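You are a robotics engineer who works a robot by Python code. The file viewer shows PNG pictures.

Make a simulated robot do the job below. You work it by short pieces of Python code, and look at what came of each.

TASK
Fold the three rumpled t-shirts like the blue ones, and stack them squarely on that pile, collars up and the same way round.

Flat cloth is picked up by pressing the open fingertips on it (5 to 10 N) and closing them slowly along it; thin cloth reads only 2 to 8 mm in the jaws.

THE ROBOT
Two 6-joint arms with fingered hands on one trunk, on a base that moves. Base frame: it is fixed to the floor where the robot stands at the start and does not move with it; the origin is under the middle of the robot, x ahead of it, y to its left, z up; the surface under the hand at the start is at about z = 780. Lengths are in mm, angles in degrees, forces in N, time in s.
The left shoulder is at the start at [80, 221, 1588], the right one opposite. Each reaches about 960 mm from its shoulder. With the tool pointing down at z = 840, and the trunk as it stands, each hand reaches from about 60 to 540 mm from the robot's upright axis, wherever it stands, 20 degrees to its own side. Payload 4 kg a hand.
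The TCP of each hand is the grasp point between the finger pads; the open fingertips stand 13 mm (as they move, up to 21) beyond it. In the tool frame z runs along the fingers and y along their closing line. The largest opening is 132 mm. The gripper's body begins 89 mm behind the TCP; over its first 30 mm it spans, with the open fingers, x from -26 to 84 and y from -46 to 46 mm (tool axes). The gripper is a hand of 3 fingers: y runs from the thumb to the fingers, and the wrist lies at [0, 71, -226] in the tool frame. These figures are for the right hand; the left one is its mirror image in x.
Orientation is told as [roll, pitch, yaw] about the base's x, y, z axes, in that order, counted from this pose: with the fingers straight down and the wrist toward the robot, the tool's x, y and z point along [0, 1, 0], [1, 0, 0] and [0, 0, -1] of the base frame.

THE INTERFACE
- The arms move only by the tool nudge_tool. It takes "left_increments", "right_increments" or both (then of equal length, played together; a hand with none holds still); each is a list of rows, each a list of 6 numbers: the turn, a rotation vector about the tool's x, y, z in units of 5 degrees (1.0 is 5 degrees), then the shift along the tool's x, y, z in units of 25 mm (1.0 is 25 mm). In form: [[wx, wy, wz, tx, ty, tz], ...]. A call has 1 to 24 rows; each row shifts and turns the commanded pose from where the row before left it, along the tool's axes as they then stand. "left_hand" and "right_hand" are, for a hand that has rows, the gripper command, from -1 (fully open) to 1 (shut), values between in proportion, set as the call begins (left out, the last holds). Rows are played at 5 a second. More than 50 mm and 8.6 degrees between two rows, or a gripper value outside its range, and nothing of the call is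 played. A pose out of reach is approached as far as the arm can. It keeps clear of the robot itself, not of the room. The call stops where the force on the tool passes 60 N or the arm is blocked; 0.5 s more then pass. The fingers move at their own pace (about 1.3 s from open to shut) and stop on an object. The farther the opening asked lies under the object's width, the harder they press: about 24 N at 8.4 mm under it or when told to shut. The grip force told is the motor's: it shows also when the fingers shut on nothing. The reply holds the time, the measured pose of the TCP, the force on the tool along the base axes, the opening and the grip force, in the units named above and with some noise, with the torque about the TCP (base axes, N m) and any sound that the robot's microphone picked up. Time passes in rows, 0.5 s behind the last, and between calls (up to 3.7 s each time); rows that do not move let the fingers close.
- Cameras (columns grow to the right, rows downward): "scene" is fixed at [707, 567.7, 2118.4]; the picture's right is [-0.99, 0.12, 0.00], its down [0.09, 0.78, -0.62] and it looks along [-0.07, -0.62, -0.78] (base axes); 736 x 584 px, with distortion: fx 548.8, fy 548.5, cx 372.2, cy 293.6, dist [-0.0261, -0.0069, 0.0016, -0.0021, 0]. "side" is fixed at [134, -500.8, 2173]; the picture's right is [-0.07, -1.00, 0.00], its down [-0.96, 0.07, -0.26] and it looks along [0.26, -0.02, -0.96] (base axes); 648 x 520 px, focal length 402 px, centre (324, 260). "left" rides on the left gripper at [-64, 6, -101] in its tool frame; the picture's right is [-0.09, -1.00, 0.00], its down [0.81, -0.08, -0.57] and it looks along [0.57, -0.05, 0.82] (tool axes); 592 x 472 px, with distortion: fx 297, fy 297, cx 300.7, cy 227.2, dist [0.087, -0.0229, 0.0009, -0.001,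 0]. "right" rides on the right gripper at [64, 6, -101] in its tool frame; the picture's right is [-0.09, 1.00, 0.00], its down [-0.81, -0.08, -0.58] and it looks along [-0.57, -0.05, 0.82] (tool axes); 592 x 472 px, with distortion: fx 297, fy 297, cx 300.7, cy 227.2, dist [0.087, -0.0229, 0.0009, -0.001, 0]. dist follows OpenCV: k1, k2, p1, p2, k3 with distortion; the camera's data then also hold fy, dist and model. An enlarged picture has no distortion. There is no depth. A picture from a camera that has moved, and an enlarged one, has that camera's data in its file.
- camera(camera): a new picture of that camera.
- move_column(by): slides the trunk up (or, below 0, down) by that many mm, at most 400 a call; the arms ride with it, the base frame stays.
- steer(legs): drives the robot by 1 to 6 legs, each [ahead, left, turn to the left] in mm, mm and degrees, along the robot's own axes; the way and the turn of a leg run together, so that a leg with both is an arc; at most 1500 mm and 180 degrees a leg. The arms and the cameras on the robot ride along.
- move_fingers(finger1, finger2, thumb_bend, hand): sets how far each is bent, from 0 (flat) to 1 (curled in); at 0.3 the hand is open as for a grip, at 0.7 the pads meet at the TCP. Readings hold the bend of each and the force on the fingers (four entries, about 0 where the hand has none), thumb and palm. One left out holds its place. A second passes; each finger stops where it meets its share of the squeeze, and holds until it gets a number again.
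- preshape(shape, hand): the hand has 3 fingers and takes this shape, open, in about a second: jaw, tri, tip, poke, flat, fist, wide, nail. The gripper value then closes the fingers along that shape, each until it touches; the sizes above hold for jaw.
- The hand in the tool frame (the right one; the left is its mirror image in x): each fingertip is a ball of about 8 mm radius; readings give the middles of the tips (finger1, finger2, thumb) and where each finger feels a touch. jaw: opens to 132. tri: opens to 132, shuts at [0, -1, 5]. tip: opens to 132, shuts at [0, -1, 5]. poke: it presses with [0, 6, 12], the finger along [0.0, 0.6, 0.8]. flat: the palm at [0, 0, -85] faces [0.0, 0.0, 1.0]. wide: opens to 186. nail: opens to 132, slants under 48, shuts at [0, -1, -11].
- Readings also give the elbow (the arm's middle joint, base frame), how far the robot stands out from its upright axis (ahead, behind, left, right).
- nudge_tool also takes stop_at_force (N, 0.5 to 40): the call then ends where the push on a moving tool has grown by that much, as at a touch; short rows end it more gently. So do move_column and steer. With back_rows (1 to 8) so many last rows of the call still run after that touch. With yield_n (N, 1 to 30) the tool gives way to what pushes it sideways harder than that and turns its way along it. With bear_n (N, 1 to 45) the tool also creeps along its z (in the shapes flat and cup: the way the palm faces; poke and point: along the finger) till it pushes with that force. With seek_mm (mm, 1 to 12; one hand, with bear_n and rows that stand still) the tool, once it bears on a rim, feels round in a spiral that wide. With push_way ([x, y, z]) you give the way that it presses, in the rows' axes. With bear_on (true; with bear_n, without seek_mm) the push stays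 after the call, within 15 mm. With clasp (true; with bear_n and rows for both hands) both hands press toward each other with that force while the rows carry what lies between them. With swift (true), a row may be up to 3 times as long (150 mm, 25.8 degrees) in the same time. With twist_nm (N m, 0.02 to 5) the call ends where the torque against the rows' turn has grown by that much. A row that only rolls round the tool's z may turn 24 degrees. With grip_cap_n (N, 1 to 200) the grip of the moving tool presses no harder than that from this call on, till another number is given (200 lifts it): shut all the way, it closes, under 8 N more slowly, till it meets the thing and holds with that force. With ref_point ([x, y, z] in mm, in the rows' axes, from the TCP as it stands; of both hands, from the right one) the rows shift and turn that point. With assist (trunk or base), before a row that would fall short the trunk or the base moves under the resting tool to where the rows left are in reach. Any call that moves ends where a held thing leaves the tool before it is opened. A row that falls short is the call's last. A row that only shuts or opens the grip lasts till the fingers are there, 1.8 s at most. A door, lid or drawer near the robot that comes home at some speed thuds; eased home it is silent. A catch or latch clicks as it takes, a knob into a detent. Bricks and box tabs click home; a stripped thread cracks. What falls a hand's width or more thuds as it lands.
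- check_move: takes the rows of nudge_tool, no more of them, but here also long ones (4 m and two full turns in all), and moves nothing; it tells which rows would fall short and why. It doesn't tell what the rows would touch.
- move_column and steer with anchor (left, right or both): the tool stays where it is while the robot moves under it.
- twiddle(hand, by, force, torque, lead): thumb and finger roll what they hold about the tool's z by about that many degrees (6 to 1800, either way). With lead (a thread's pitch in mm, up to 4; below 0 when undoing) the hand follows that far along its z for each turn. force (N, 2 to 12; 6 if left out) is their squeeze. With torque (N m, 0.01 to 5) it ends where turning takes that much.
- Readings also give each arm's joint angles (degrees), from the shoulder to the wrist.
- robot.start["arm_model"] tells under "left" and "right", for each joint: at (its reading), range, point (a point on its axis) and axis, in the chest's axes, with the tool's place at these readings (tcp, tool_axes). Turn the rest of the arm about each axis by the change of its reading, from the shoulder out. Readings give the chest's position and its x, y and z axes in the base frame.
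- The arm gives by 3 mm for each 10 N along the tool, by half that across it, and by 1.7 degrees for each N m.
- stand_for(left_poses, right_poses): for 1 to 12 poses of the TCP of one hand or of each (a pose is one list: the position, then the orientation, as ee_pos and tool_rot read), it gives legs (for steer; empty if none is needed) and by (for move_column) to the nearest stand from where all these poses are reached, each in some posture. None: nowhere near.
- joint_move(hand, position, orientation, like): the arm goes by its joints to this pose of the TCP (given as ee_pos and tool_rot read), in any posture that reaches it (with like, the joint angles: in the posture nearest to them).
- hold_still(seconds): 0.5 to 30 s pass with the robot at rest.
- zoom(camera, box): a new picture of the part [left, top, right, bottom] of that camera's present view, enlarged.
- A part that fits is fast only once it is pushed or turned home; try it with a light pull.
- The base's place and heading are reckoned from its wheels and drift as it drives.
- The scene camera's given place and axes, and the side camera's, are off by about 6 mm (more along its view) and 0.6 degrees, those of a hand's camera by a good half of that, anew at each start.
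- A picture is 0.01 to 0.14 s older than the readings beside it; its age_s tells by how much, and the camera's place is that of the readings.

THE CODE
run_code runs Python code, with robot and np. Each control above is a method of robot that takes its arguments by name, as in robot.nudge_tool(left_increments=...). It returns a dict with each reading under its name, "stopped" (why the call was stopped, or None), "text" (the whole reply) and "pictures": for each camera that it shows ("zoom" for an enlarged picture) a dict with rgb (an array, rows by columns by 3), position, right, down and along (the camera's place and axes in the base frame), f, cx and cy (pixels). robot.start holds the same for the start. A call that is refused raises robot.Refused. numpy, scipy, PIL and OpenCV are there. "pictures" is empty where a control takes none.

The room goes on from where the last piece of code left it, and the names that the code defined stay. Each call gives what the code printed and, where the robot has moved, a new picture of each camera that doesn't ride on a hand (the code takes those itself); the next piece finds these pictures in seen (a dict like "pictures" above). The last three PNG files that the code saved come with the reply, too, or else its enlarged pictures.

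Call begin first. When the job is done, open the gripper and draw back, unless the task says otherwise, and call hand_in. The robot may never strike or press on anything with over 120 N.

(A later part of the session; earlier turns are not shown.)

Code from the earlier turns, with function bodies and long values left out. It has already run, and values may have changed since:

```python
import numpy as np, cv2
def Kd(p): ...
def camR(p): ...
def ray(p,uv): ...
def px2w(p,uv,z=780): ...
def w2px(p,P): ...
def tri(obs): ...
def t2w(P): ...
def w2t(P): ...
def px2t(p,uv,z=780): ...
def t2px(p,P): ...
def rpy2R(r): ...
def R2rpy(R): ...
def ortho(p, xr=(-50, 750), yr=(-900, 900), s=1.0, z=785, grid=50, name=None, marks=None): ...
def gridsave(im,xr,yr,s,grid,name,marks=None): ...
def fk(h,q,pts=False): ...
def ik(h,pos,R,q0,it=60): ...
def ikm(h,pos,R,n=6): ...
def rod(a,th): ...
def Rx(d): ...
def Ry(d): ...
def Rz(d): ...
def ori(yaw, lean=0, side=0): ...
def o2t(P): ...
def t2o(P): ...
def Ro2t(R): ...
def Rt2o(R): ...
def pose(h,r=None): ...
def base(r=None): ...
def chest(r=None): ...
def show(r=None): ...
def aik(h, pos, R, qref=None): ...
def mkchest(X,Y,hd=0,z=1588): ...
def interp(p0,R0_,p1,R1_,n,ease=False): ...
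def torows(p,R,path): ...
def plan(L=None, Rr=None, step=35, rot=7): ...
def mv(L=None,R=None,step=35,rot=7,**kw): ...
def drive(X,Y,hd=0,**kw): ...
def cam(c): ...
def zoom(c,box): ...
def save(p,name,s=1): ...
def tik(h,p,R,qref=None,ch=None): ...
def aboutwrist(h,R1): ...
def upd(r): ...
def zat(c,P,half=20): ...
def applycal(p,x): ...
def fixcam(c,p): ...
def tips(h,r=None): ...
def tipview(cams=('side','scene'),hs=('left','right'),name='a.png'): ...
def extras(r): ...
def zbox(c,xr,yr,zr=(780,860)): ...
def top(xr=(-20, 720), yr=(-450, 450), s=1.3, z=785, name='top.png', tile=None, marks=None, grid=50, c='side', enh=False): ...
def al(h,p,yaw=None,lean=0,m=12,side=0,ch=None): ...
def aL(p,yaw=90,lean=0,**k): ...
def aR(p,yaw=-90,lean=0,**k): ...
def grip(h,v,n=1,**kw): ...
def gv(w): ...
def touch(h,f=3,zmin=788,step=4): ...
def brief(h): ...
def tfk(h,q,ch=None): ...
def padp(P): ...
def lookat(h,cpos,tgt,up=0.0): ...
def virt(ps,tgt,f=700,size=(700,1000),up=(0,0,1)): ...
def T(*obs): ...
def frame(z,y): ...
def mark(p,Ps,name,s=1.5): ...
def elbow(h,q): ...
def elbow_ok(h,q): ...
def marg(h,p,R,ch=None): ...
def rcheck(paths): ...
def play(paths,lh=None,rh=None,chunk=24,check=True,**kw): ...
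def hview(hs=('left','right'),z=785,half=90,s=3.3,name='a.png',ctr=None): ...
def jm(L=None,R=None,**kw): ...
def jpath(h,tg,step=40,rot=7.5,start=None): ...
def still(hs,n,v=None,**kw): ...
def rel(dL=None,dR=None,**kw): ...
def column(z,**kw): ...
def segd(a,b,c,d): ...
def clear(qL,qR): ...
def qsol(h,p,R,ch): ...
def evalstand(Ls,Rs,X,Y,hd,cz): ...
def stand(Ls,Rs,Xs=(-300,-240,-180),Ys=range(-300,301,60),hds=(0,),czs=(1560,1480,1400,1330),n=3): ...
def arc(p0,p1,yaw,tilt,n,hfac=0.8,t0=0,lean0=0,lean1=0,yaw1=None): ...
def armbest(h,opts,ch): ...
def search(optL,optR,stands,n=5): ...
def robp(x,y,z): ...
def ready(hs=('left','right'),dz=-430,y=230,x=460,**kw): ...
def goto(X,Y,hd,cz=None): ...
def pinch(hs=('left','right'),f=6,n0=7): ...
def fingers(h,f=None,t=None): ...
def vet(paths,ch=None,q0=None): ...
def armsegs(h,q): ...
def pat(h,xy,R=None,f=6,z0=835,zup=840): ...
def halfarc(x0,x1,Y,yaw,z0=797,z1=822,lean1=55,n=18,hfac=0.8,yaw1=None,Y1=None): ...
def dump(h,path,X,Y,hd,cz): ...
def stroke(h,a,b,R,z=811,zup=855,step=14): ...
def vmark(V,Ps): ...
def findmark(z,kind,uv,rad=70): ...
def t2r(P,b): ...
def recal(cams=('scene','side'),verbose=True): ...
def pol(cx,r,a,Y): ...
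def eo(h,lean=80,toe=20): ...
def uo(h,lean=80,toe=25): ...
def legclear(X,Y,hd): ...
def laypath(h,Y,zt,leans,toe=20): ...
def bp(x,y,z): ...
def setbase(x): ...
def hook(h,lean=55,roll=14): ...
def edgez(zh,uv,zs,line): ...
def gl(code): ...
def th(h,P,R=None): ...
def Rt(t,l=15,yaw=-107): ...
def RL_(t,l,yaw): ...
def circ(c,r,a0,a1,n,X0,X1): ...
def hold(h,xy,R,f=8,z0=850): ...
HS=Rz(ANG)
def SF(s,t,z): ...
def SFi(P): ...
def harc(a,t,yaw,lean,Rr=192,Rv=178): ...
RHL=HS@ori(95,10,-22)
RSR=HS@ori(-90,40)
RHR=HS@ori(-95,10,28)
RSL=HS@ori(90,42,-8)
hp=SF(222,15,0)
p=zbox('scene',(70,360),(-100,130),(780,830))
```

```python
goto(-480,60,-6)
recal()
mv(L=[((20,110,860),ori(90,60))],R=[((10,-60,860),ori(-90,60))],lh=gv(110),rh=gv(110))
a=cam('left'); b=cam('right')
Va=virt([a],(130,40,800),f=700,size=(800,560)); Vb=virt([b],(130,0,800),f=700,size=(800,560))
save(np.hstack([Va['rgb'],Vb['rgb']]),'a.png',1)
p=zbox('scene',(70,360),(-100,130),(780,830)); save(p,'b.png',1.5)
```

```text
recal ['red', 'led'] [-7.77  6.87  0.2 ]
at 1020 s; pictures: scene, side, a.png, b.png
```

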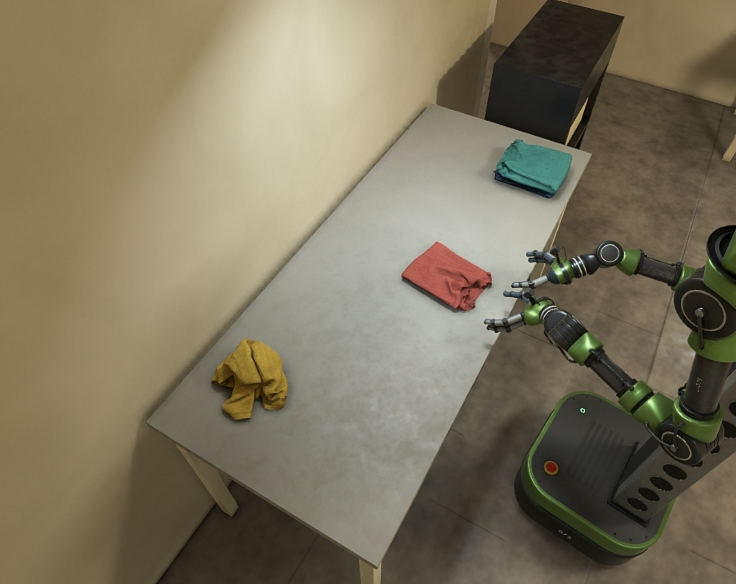

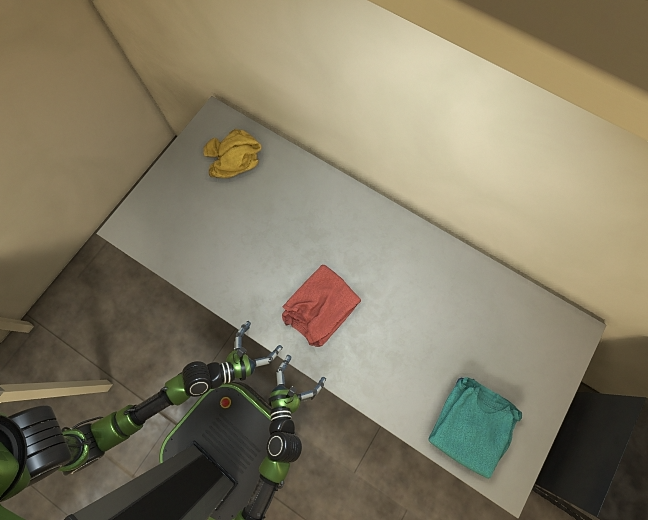

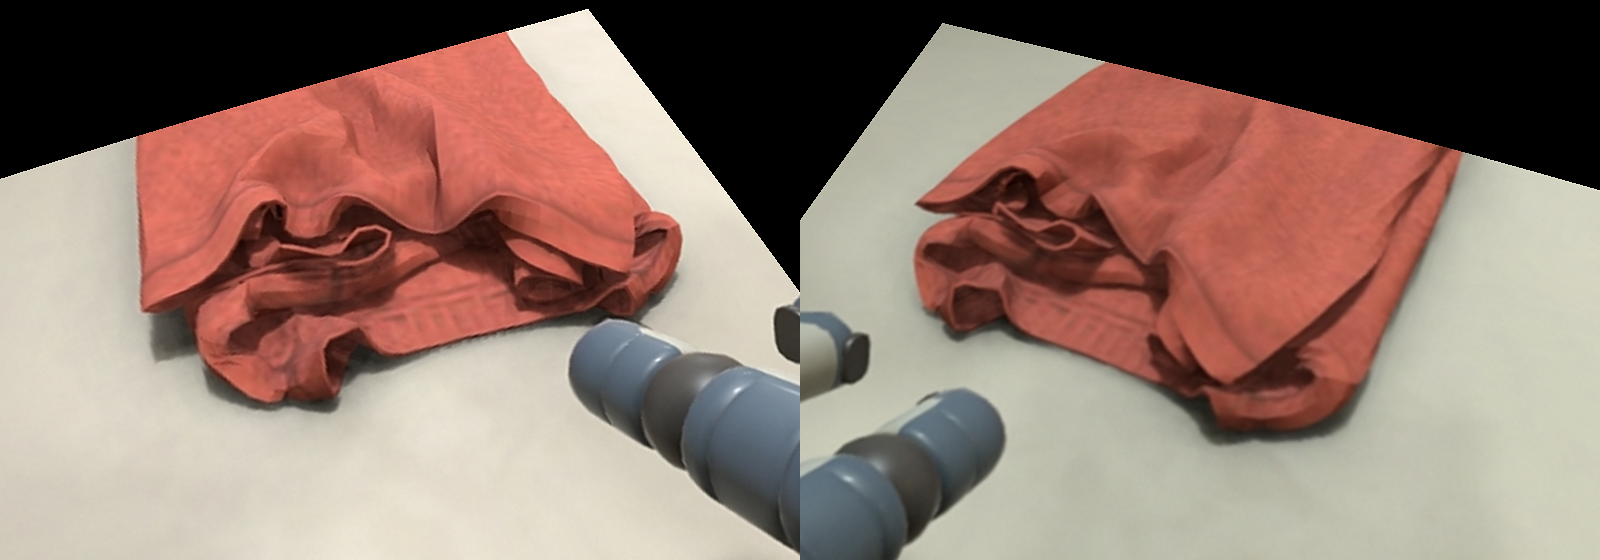

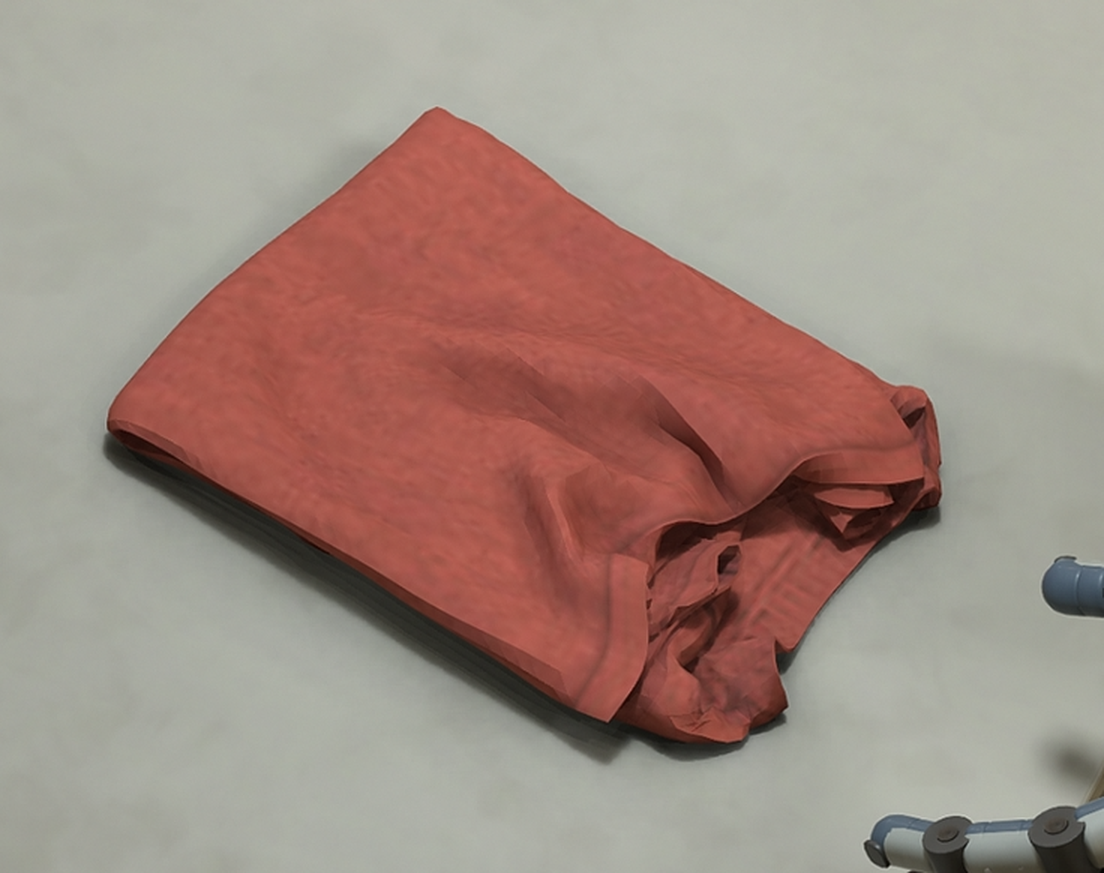

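```python
mv(L=[((60,150,900),ori(90,40))],R=[((50,-100,900),ori(-90,40))],lh=1,rh=1)
goto(-330,72,-6.5)
recal()
RHL=HS@ori(95,15,-25); RSR2=HS@ori(-90,22,12)
hp=SF(120,80,0)
print(evalstand([((hp[0],hp[1],802),RHL)]*2,[(SF(62,-5,816),RSR2),(SF(55,-100,816),RSR2)],*base()[:3],1360))
hold('left',hp[:2],RHL)
jm(R=(SF(62,-12,865),RSR2))
print((tips('right')-pose('right')[0]).round(1))
stroke('right',SF(62,-12,0)[:2],SF(62,-85,0)[:2],RSR2,z=816,zup=865)
mv(R=[((110,-190,900),ori(-100,35))])
top(xr=(40,440),yr=(-150,170),s=2.2,name='a.png',grid=25,z=795)
```

```text
recal ['red', 'led'] [ 6.8  -5.85  0.17]
(np.float64(30.3815669630459), np.float64(53.89432611677134))
  EXTRA {'left_still pressing with': 8}
    left t 1029.6 [214.8  88.4 801.2] F [0.3 1.8 5.1] w 0.1 g 23.7 [0.0, 0.1, 0.1, 0.0, 0.1, 0.0]
  EXTRA {'left_still pressing with': 8}
[[12.3 -1.8  0.8]
 [-9.9  0.3 -8.6]
 [ 0.5  1.8 -1. ]]
  EXTRA {'left_still pressing with': 8}
  EXTRA {'left_still pressing with': 8}
  EXTRA {'left_still pressing with': 8}
at 1037 s; pictures: scene, side, a.png
```

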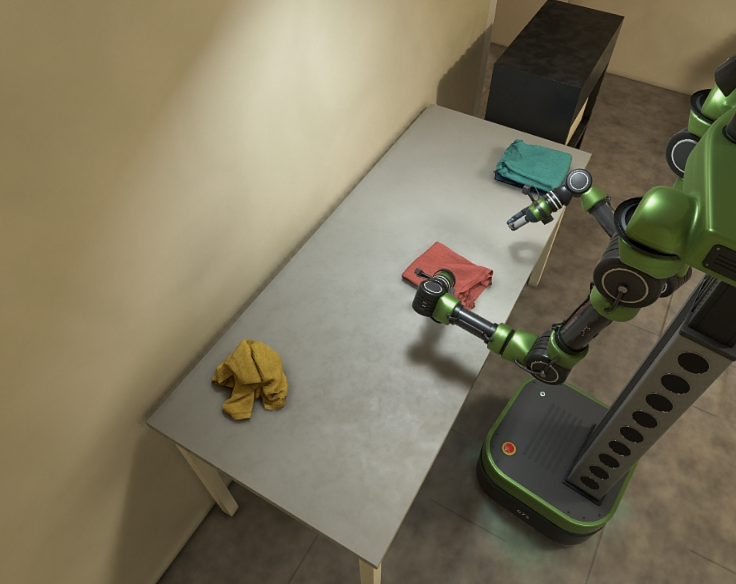

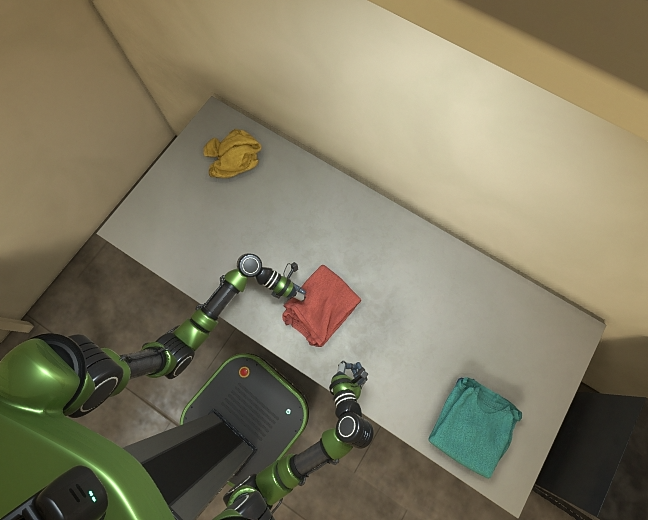

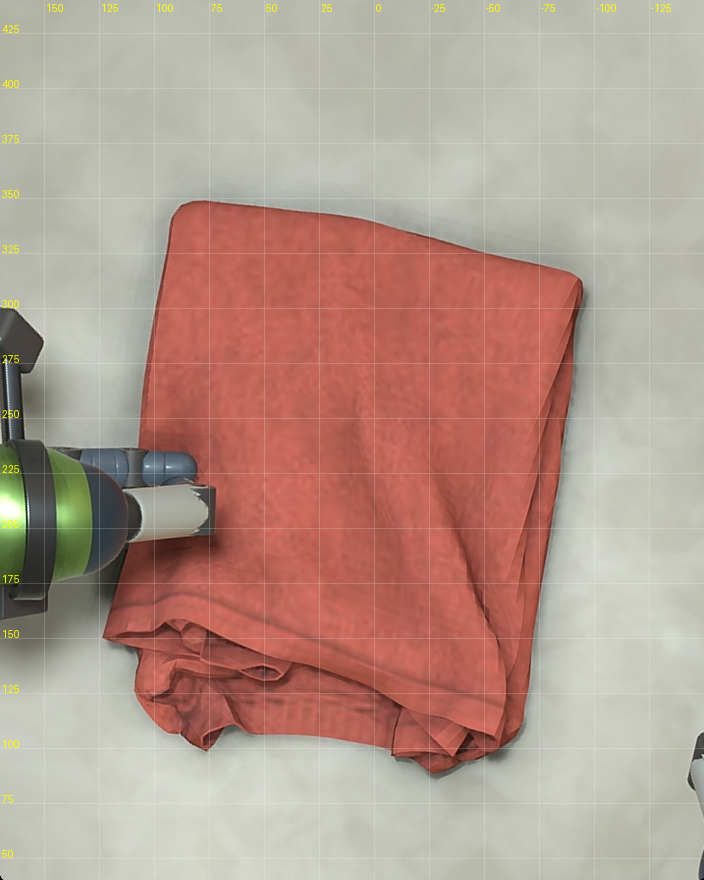

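```python
rel(dL=(0,15,50))
RHR=HS@ori(-95,12,25); RSL=HS@ori(90,25,-12)
hp=SF(140,-62,0)
mv(L=[(SF(150,90,870),RSL)])
hold('right',hp[:2],RHR)
print((tips('left')-pose('left')[0]).round(1))
mv(L=[(SF(140,62,835),RSL)])
mv(L=[(SF(140,62,815),RSL),(SF(110,60,814),RSL),(SF(108,60,840),RSL)],step=10)
mv(L=[((170,220,900),ori(100,35))])
top(xr=(40,440),yr=(-150,170),s=2.2,name='a.png',grid=25,z=795)
```

```text
EXTRA {'right_still pressing with': 8}
    right t 1046.5 [217.1 -52.1 800.7] F [-0.7 -1.2  5.1] w 0.0 g 23.6 [0.1, 0.1, 0.0, 0.1, 0.0, 0.2]
[[12.7 -0.6  1.6]
 [-9.4  2.2 -8.9]
 [ 1.2 -0.8 -1.4]]
  EXTRA {'right_still pressing with': 8}
  EXTRA {'right_still pressing with': 8}
  EXTRA {'right_still pressing with': 8}
at 1056 s; pictures: scene, side, a.png
```

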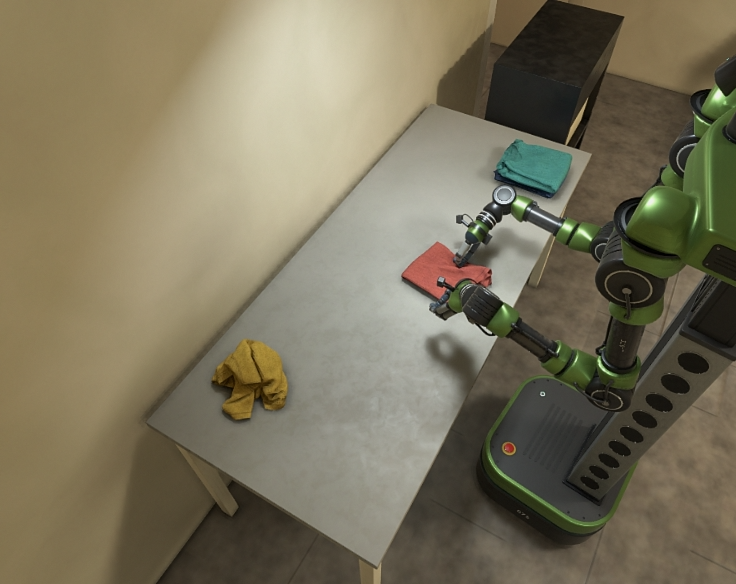

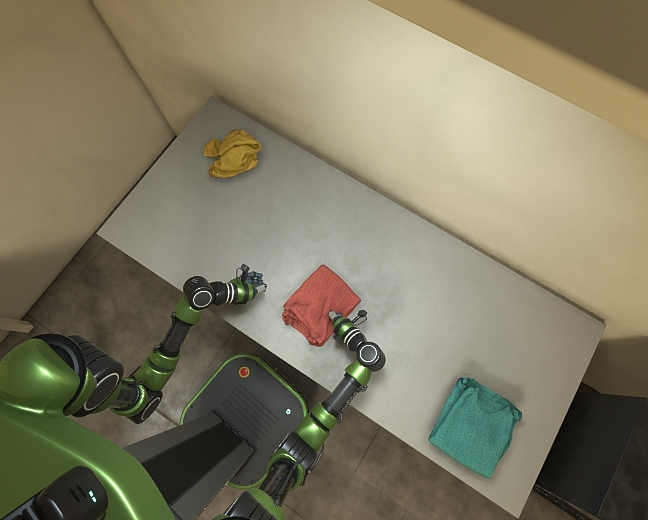

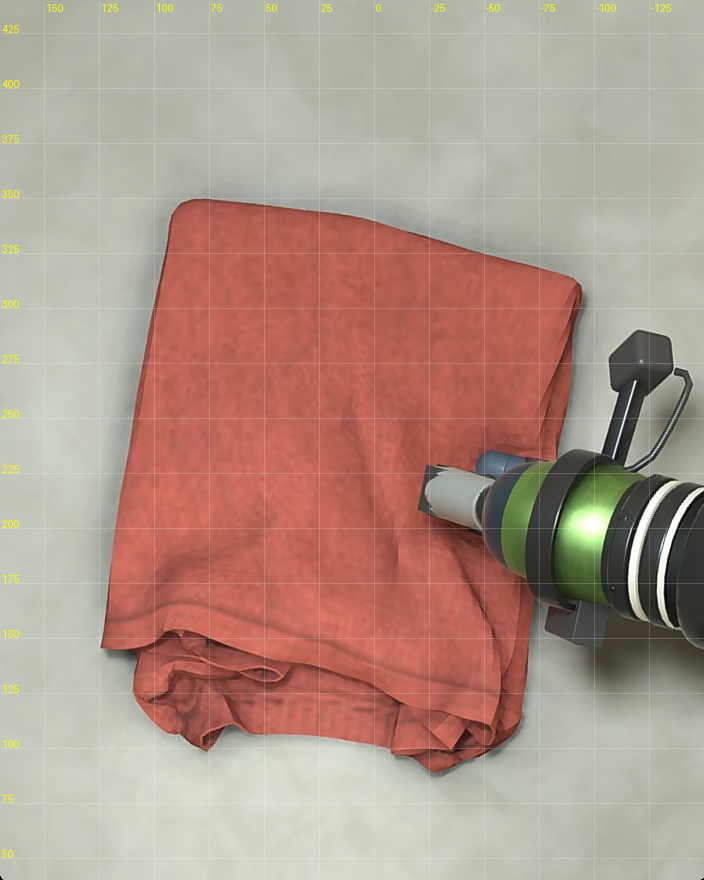

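```python
mv(L=[(SF(160,66,840),RSL)])
mv(L=[(SF(160,66,810),RSL)],step=10); brief('left')
mv(L=[(SF(125,62,809),RSL)],step=10); brief('left')
mv(L=[(SF(123,62,840),RSL),((170,220,900),ori(100,35))])
top(xr=(40,440),yr=(-150,170),s=2.2,name='a.png',grid=25,z=795)
```

```text
EXTRA {'right_still pressing with': 8}
  EXTRA {'right_still pressing with': 8}
    left t 1061.8 [250.9  74.8 809.3] F [-0.6  0.5  1.3] w 0.1 g 23.7 [0.0, 0.0, 0.0, 0.0, 0.0, 0.0]
  EXTRA {'right_still pressing with': 8}
    left t 1063.6 [217.5  72.5 810.3] F [0.5 0.2 0.2] w 0.1 g 23.9 [0.0, 0.0, 0.0, 0.1, 0.0, 0.1]
  EXTRA {'right_still pressing with': 8}
at 1069 s; pictures: scene, side, a.png
```

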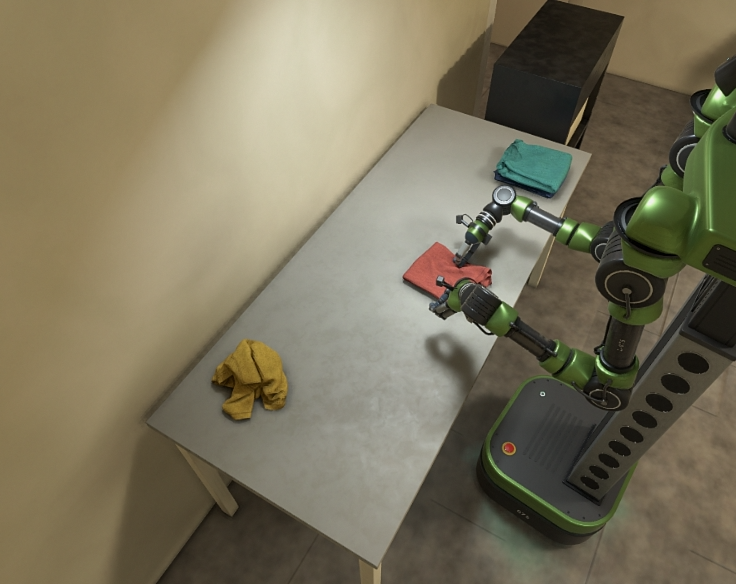

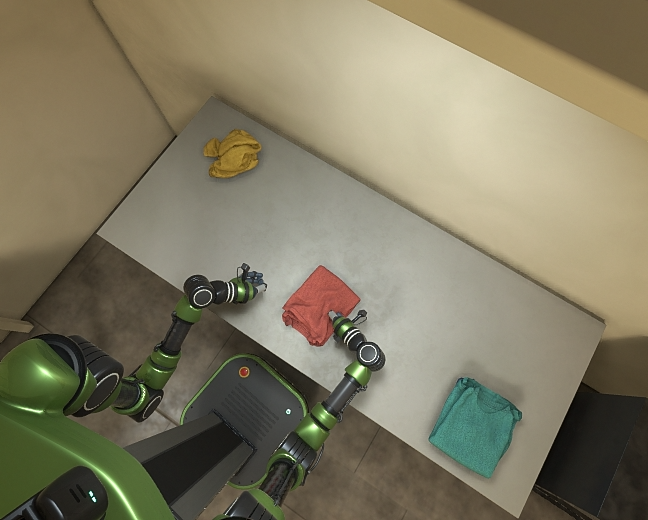

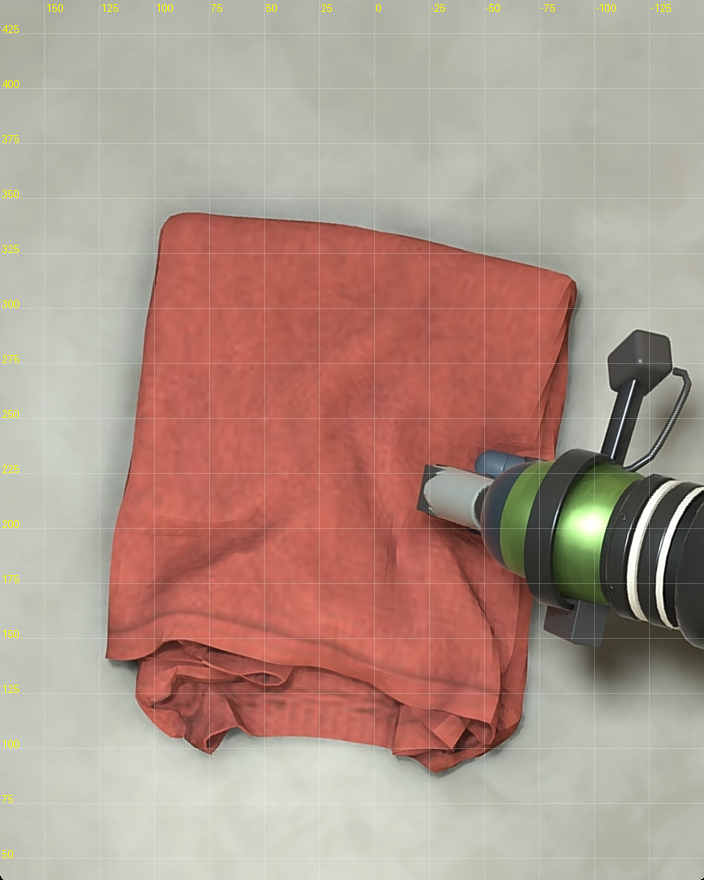

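```python
rel(dR=(0,-15,45))
RPL=HS@ori(90,28,-8); RPR=HS@ori(-90,28,8)
pl=SF(118,62,0); pr_=SF(118,-50,0)
goto(-400,40,-3)
recal()
jm(L=((pl[0],pl[1],850),RPL),R=((pr_[0],pr_[1],850),RPR),lh=1,rh=1)
mv(L=[((pl[0],pl[1],815),RPL)],R=[((pr_[0],pr_[1],815),RPR)])
still(['left','right'],8,bear_n=5)
show()
# rigid motion: collar-tip midpoint (93,24) -> (-62,10), rotate +6.5
c0=np.array([93,24,0.]); c1=np.array([-62,10,0.])
def rig(p,R_,u):
    Q=Rz(6.5*u); z=p[2]; q=c0+(c1-c0)*u+Q@(np.array([p[0],p[1],0])-c0); q[2]=z-1.5; return (q,Q@R_)
n=12
PLs=[rig(*pose('left'),(i+1)/n) for i in range(n)]; PRs=[rig(*pose('right'),(i+1)/n) for i in range(n)]
print(evalstand(PLs,PRs,*base()[:3],1360),PLs[-1][0].round(),PRs[-1][0].round())
```

```text
recal ['red', 'led'] [-2.5   4.5   0.05]
t=1081.8 stopped: None base [-400.2   40.5   -3. ] chestz 1359.6
  left [213.4  71.6 805.9] rpy [-28.   7.  80.] F [-1.1  0.8  2.6] w 0.1 g 24.2 q [ -7   9  88  49 -73  76]
  right [202.2 -36.6 806.4] rpy [ 28.   7. -92.] F [-0.6 -1.   0.8] w 0.0 g 24.3 q [-11   6  91  45 -66  84]
(np.float64(32.93352051420703), np.float64(55.92757506585616)) [ 52.  71. 804.] [ 53. -38. 805.]
at 1082 s; pictures: scene, side, 1436_zoom.png
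```

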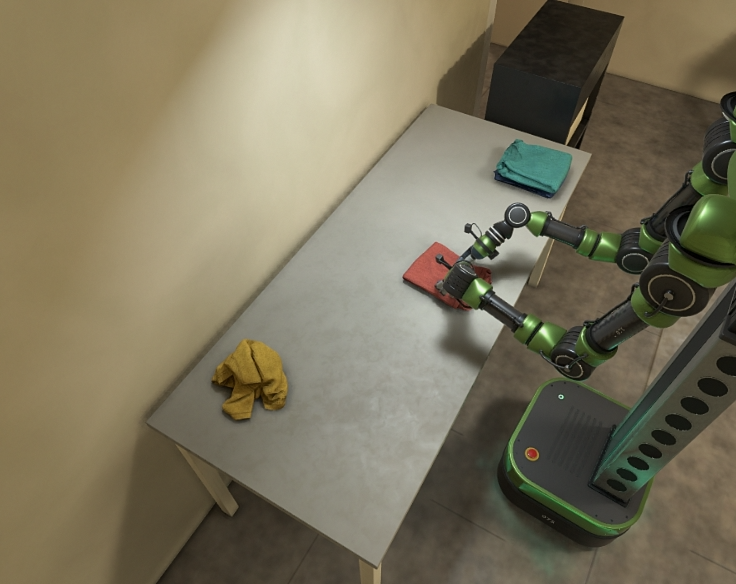

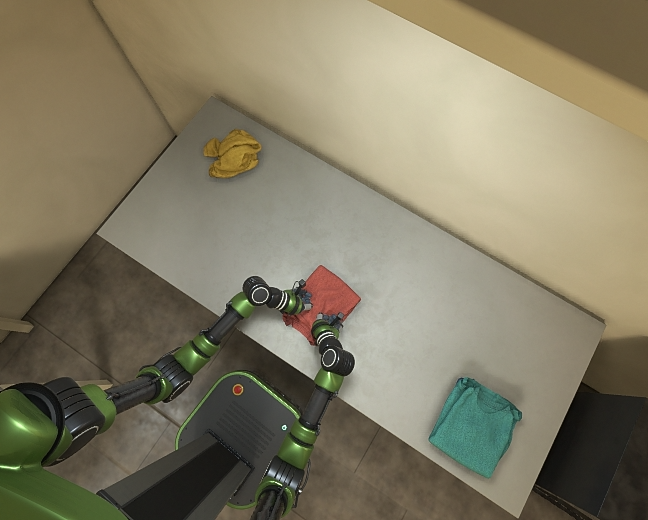

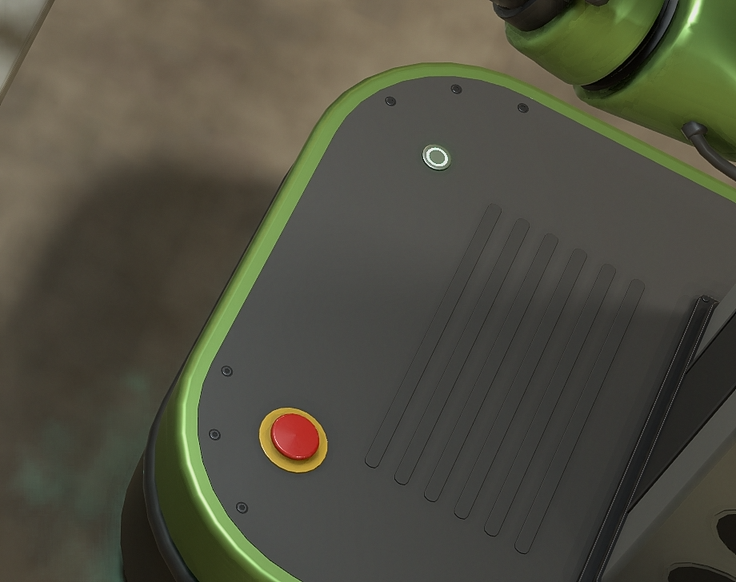

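```python
still(['left','right'],6,bear_n=5)
show()
def rig(p,R_,u):
    Q=Rz(6.5*u); z=p[2]; q=c0+(c1-c0)*u+Q@(np.array([p[0],p[1],0])-c0); q[2]=z; return (q,Q@R_)
PLs=[rig(*pose('left'),(i+1)/n) for i in range(n)]; PRs=[rig(*pose('right'),(i+1)/n) for i in range(n)]
play({'left':PLs,'right':PRs},bear_n=5)
show()
rel(dL=(0,0,60),dR=(0,0,60))
goto(-540,10,0)
column(1400)
recal()
top(xr=(-120,280),yr=(-150,170),s=2.2,name='a.png',grid=25,z=792)
p=zbox('scene',(-80,200),(-100,130),(760,830)); save(p,'b.png',1.5)
```

```text
t=1085.3 stopped: None base [-400.2   40.5   -3. ] chestz 1358.9
  left [214.4  71.4 805. ] rpy [-28.   7.  80.] F [-0.8  0.7  4.2] w 0.1 g 24.6 q [ -7   9  87  49 -73  75]
  right [200.7 -37.5 805.6] rpy [ 28.   7. -92.] F [-1.5 -0.8  4.4] w 0.0 g 24.2 q [-11   6  91  45 -66  84]
t=1089.3 stopped: None base [-400.1   40.4   -3. ] chestz 1361.2
  left [ 70.5  64.4 796.9] rpy [-30.   8.  87.] F [ 7.9 -0.1 32.4] w 0.1 g 24.1 q [-15 -14 110  45 -61  85]
  right [ 69.1 -34.6 798.9] rpy [ 29.   8. -86.] F [ 6.7  0.1 30.9] w 0.0 g 23.3 q [-12 -12 108  48 -68  79]
recal ['red', 'led'] [ 0.16  1.02 -0.1 ]
at 1099 s; pictures: scene, side, a.png, b.png
```

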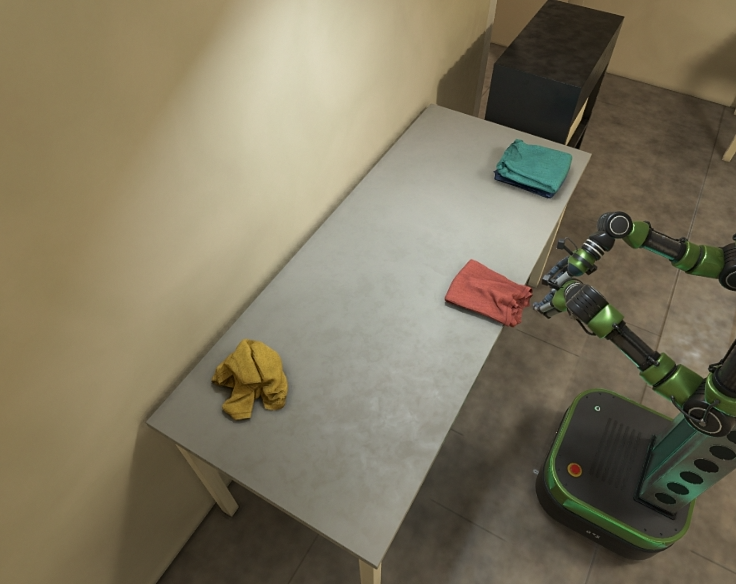

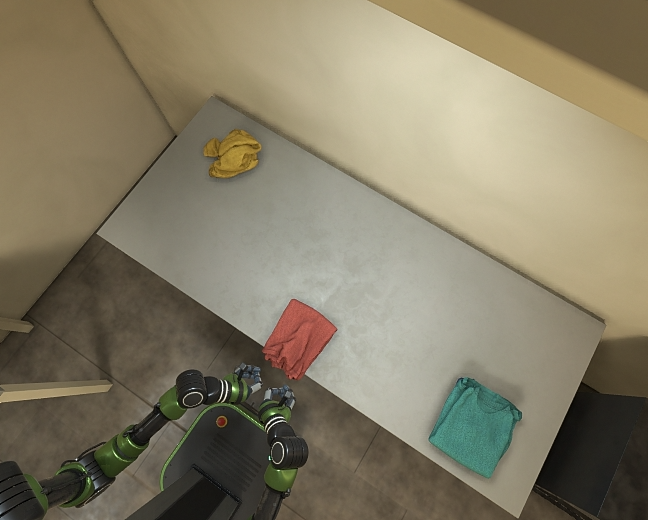

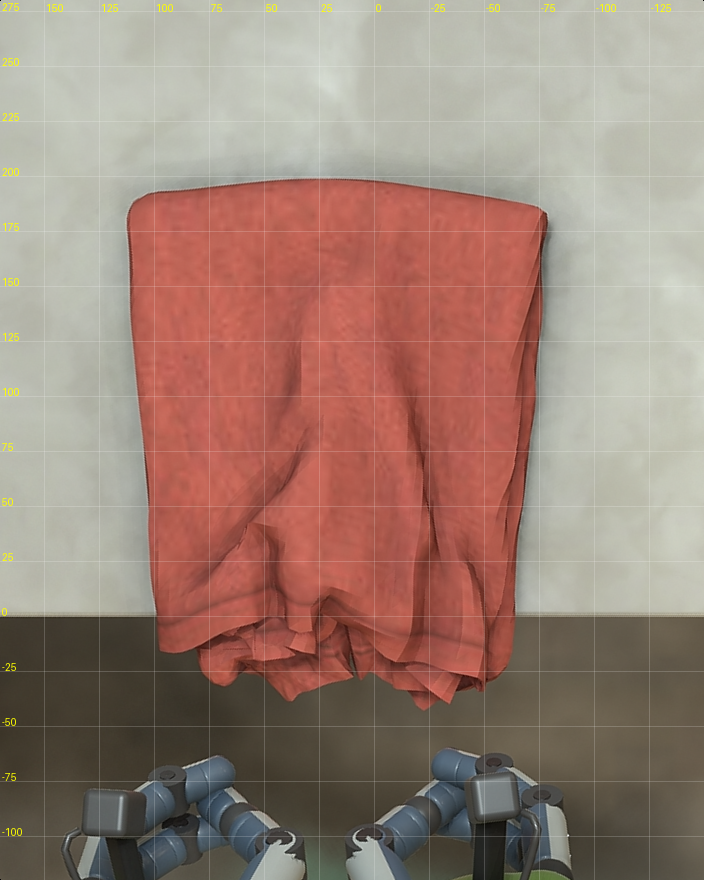

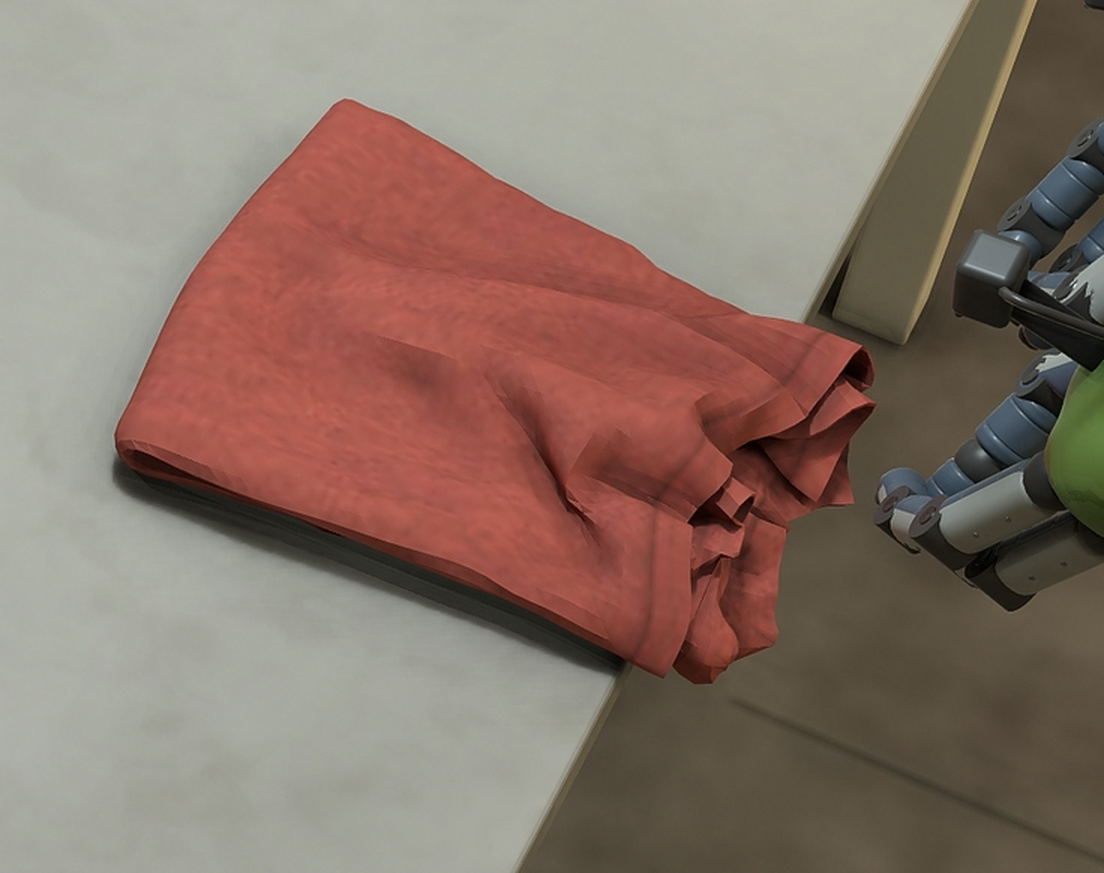

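```python
jm(L=((-110,85,830),eo('left',75)),R=((-110,-55,830),eo('right',75)),lh=gv(100),rh=gv(100))
mv(L=[((-90,72,788),eo('left',88))],R=[((-90,-48,788),eo('right',88))])
show()
a=cam('left'); b=cam('right')
Va=virt([a],(-20,30,785),f=600,size=(800,560)); Vb=virt([b],(-20,0,785),f=600,size=(800,560))
save(np.hstack([Va['rgb'],Vb['rgb']]),'a.png',1)
print(tips('left').round(),tips('right').round())
```

```text
t=1106.0 stopped: None base [-5.415e+02  1.190e+01  3.000e-01] chestz 1399.9
  left [-90.3  72.2 787.5] rpy [-22. -88.   2.] F [ 0.7 -0.6  0.1] w 99.7 g 0.0 q [-27 -24  89 -15 -18  19]
  right [-88.7 -48.8 788.5] rpy [ 24. -88.  -4.] F [ 0.1 -0.3  0.5] w 100.8 g 0.0 q [-28 -24  89 -18 -18  23]
[[-88.  59. 845.]
 [-79.  82. 845.]
 [-88.  71. 729.]] [[-86. -36. 846.]
 [-79. -58. 846.]
 [-87. -47. 730.]]
at 1106 s; pictures: scene, side, a.png
```

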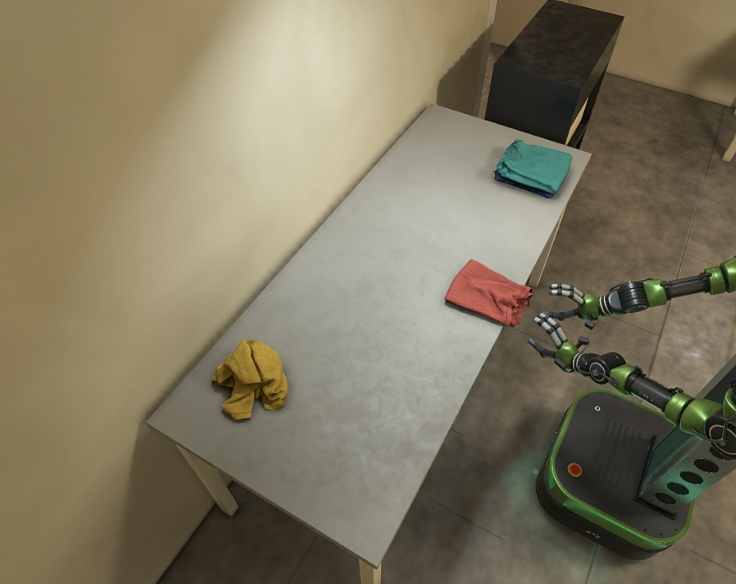

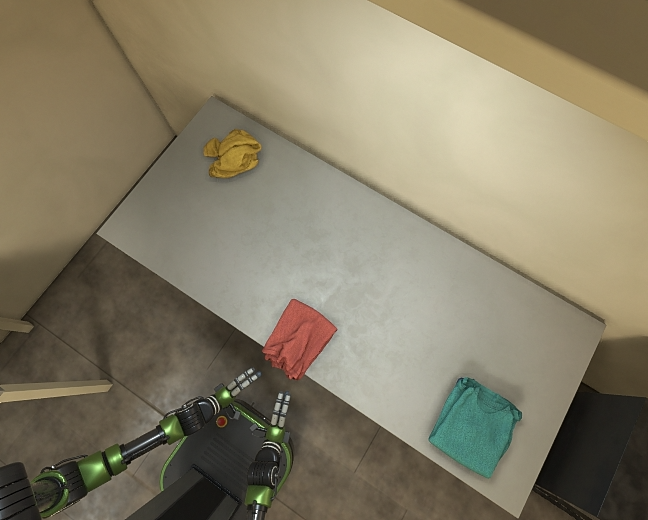

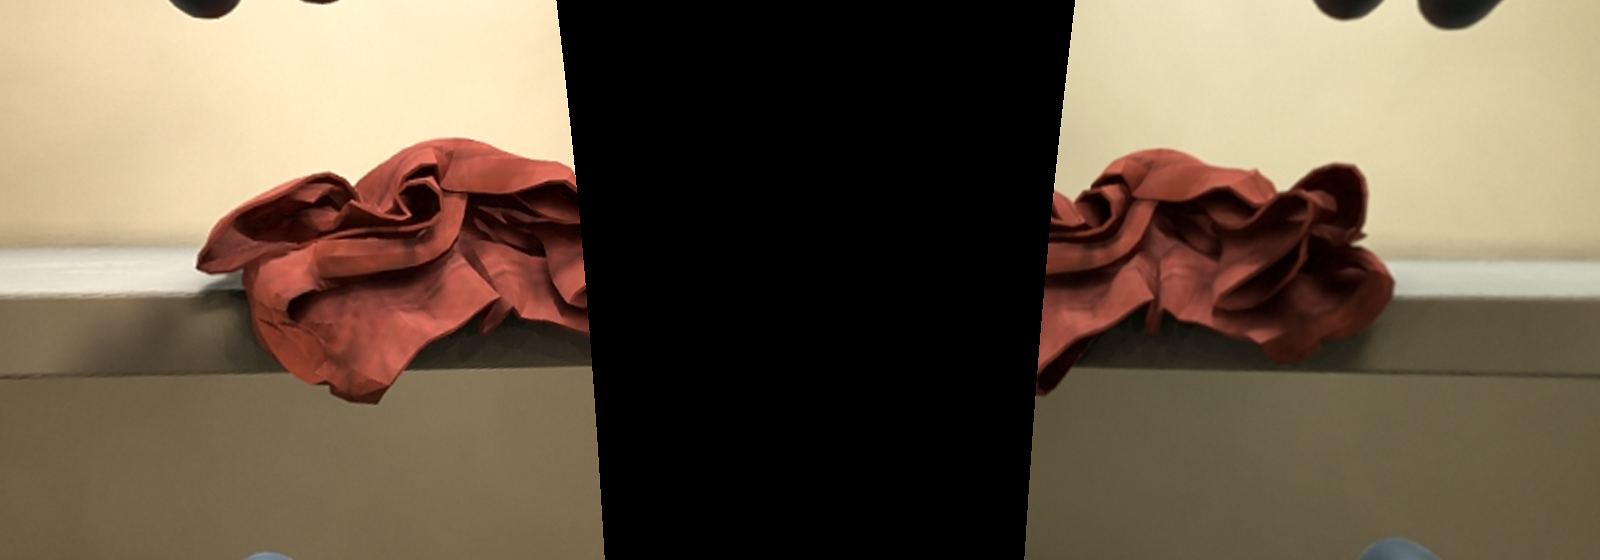

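```python
mv(L=[((-15,66,790),eo('left',88))],R=[((-15,-46,790),eo('right',88))],step=20)
grip(['left','right'],1,n=3,grip_cap_n=12)
still(['left','right'],3)
show()
mv(L=[((-22,78,795),eo('left',88)),((-32,91,795),eo('left',88))],R=[((-22,-50,795),eo('right',88)),((-32,-54,795),eo('right',88))],step=5)
show()
top(xr=(-120,280),yr=(-150,170),s=2.2,name='b.png',grid=25,z=792)
a=cam('left'); b=cam('right')
Va=virt([a],(-30,60,790),f=420,size=(800,560)); Vb=virt([b],(-30,-25,790),f=420,size=(800,560))
save(np.hstack([Va['rgb'],Vb['rgb']]),'a.png',1)
```

```text
t=1112.7 stopped: None base [-5.416e+02  1.190e+01  3.000e-01] chestz 1401.0
  left [-14.7  66.2 789.8] rpy [-19. -88.  -1.] F [-0.4 -0.   0.4] w 20.5 g 12.1 q [-21 -14  83   1 -21   0]
  right [-15.7 -46.  788.8] rpy [ 18. -88.   2.] F [-2.1  1.1  0.2] w 0.0 g 12.7 q [-20 -14  83   2 -21  -1]
t=1115.5 stopped: None base [-5.416e+02  1.190e+01  3.000e-01] chestz 1401.1
  left [-33.8  90.8 796. ] rpy [-25. -88.   5.] F [ 0.1 -0.5  1.2] w 9.8 g 12.2 q [-17 -18  87   8 -21  -9]
  right [-30.8 -52.9 794.2] rpy [ 27. -88.  -8.] F [ 0.3 -0.  -0.3] w 0.0 g 5.6 q [-20 -17  86   1 -21   0]
at 1115 s; pictures: scene, side, b.png, a.png
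```

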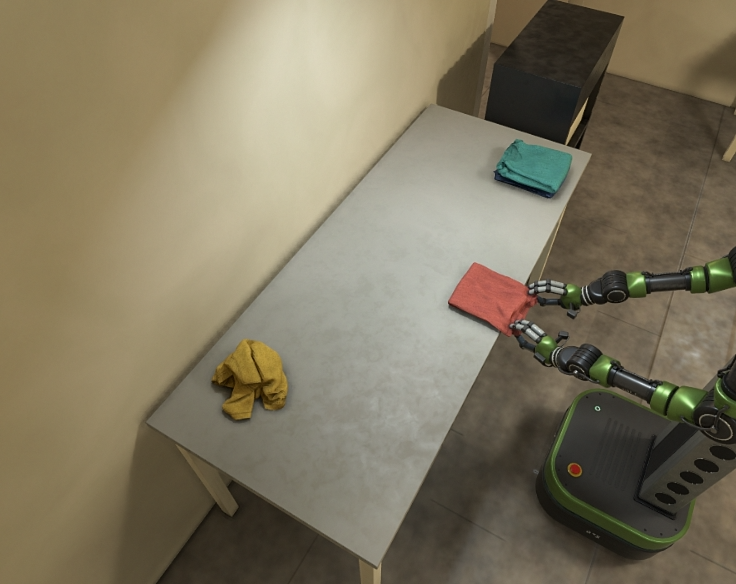

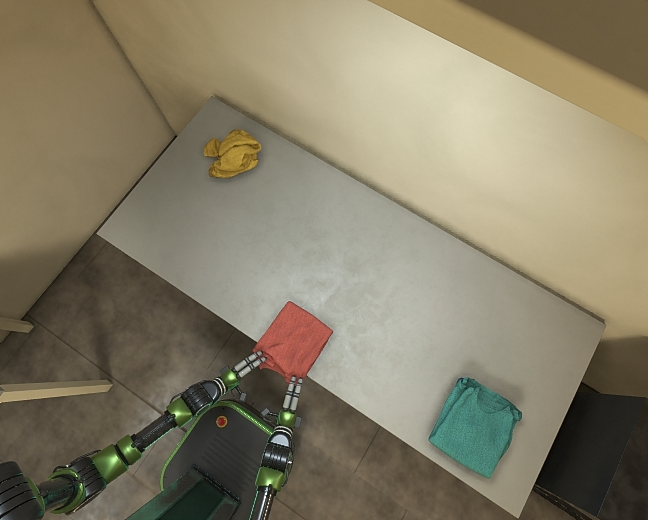

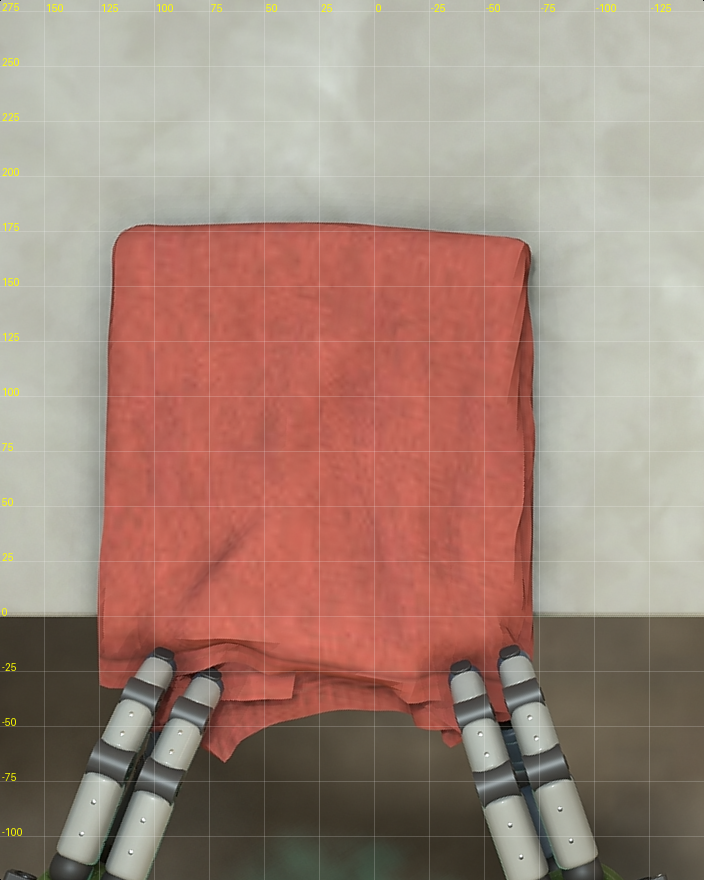

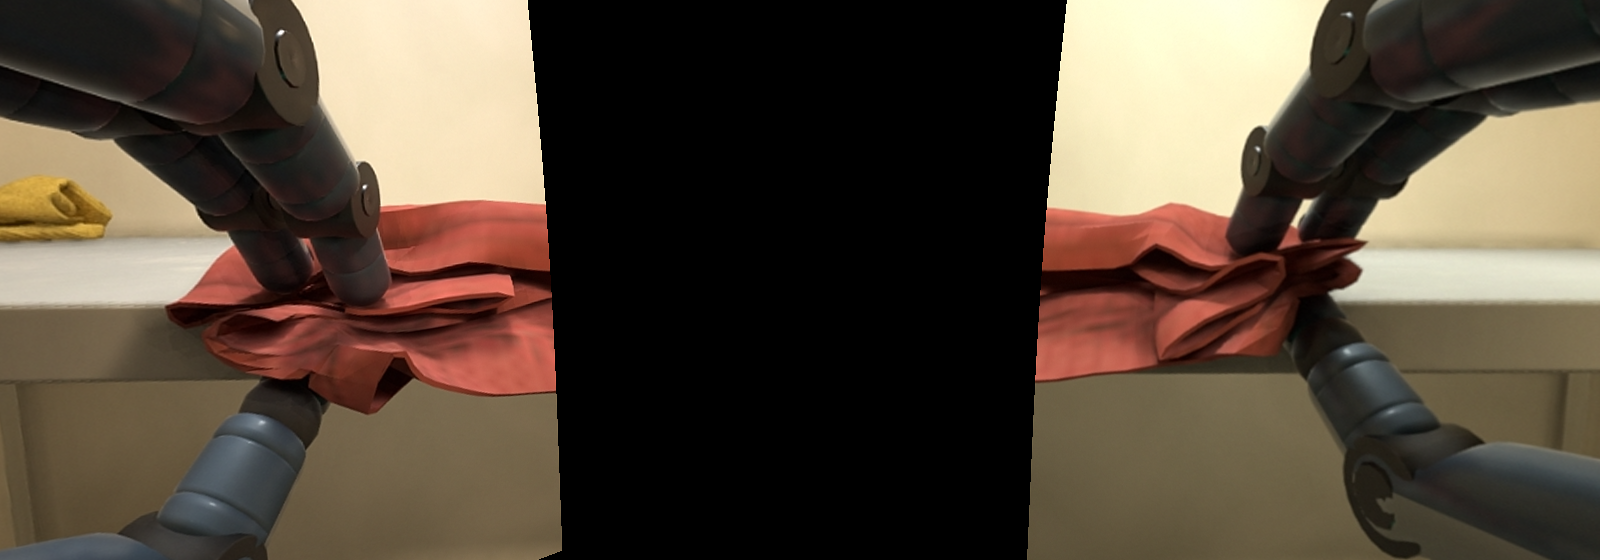

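```python
grip(['left','right'],gv(62),n=3)
mv(L=[((-17,88,792),eo('left',88))],R=[((-17,-47,792),eo('right',88))],step=8)
grip(['left','right'],1,n=3,grip_cap_n=12)
still(['left','right'],5)
show()
mv(L=[((-19,90,797),eo('left',88))],R=[((-19,-49,797),eo('right',88))],step=4)
top(xr=(-120,280),yr=(-150,170),s=2.2,name='b.png',grid=25,z=792)
a=cam('left'); b=cam('right')
Va=virt([a],(-30,60,790),f=420,size=(800,560)); Vb=virt([b],(-30,-25,790),f=420,size=(800,560))
save(np.hstack([Va['rgb'],Vb['rgb']]),'a.png',1)
top(xr=(0,330),yr=(-760,-440),s=2.4,name='c.png',grid=25,z=825)
```

```text
t=1122.2 stopped: None base [-5.415e+02  1.190e+01  3.000e-01] chestz 1401.1
  left [-17.2  88.7 792.4] rpy [-23. -88.   4.] F [-3.4 -0.5  0.3] w 1.3 g 11.5 q [-16 -15  84   9 -21 -10]
  right [-17.  -48.2 792.7] rpy [ 14. -88.   6.] F [ 0.  -0.2  0. ] w 0.1 g 12.0 q [-20 -15  84   2 -21  -1]
at 1123 s; pictures: scene, side, b.png, a.png, c.png
```

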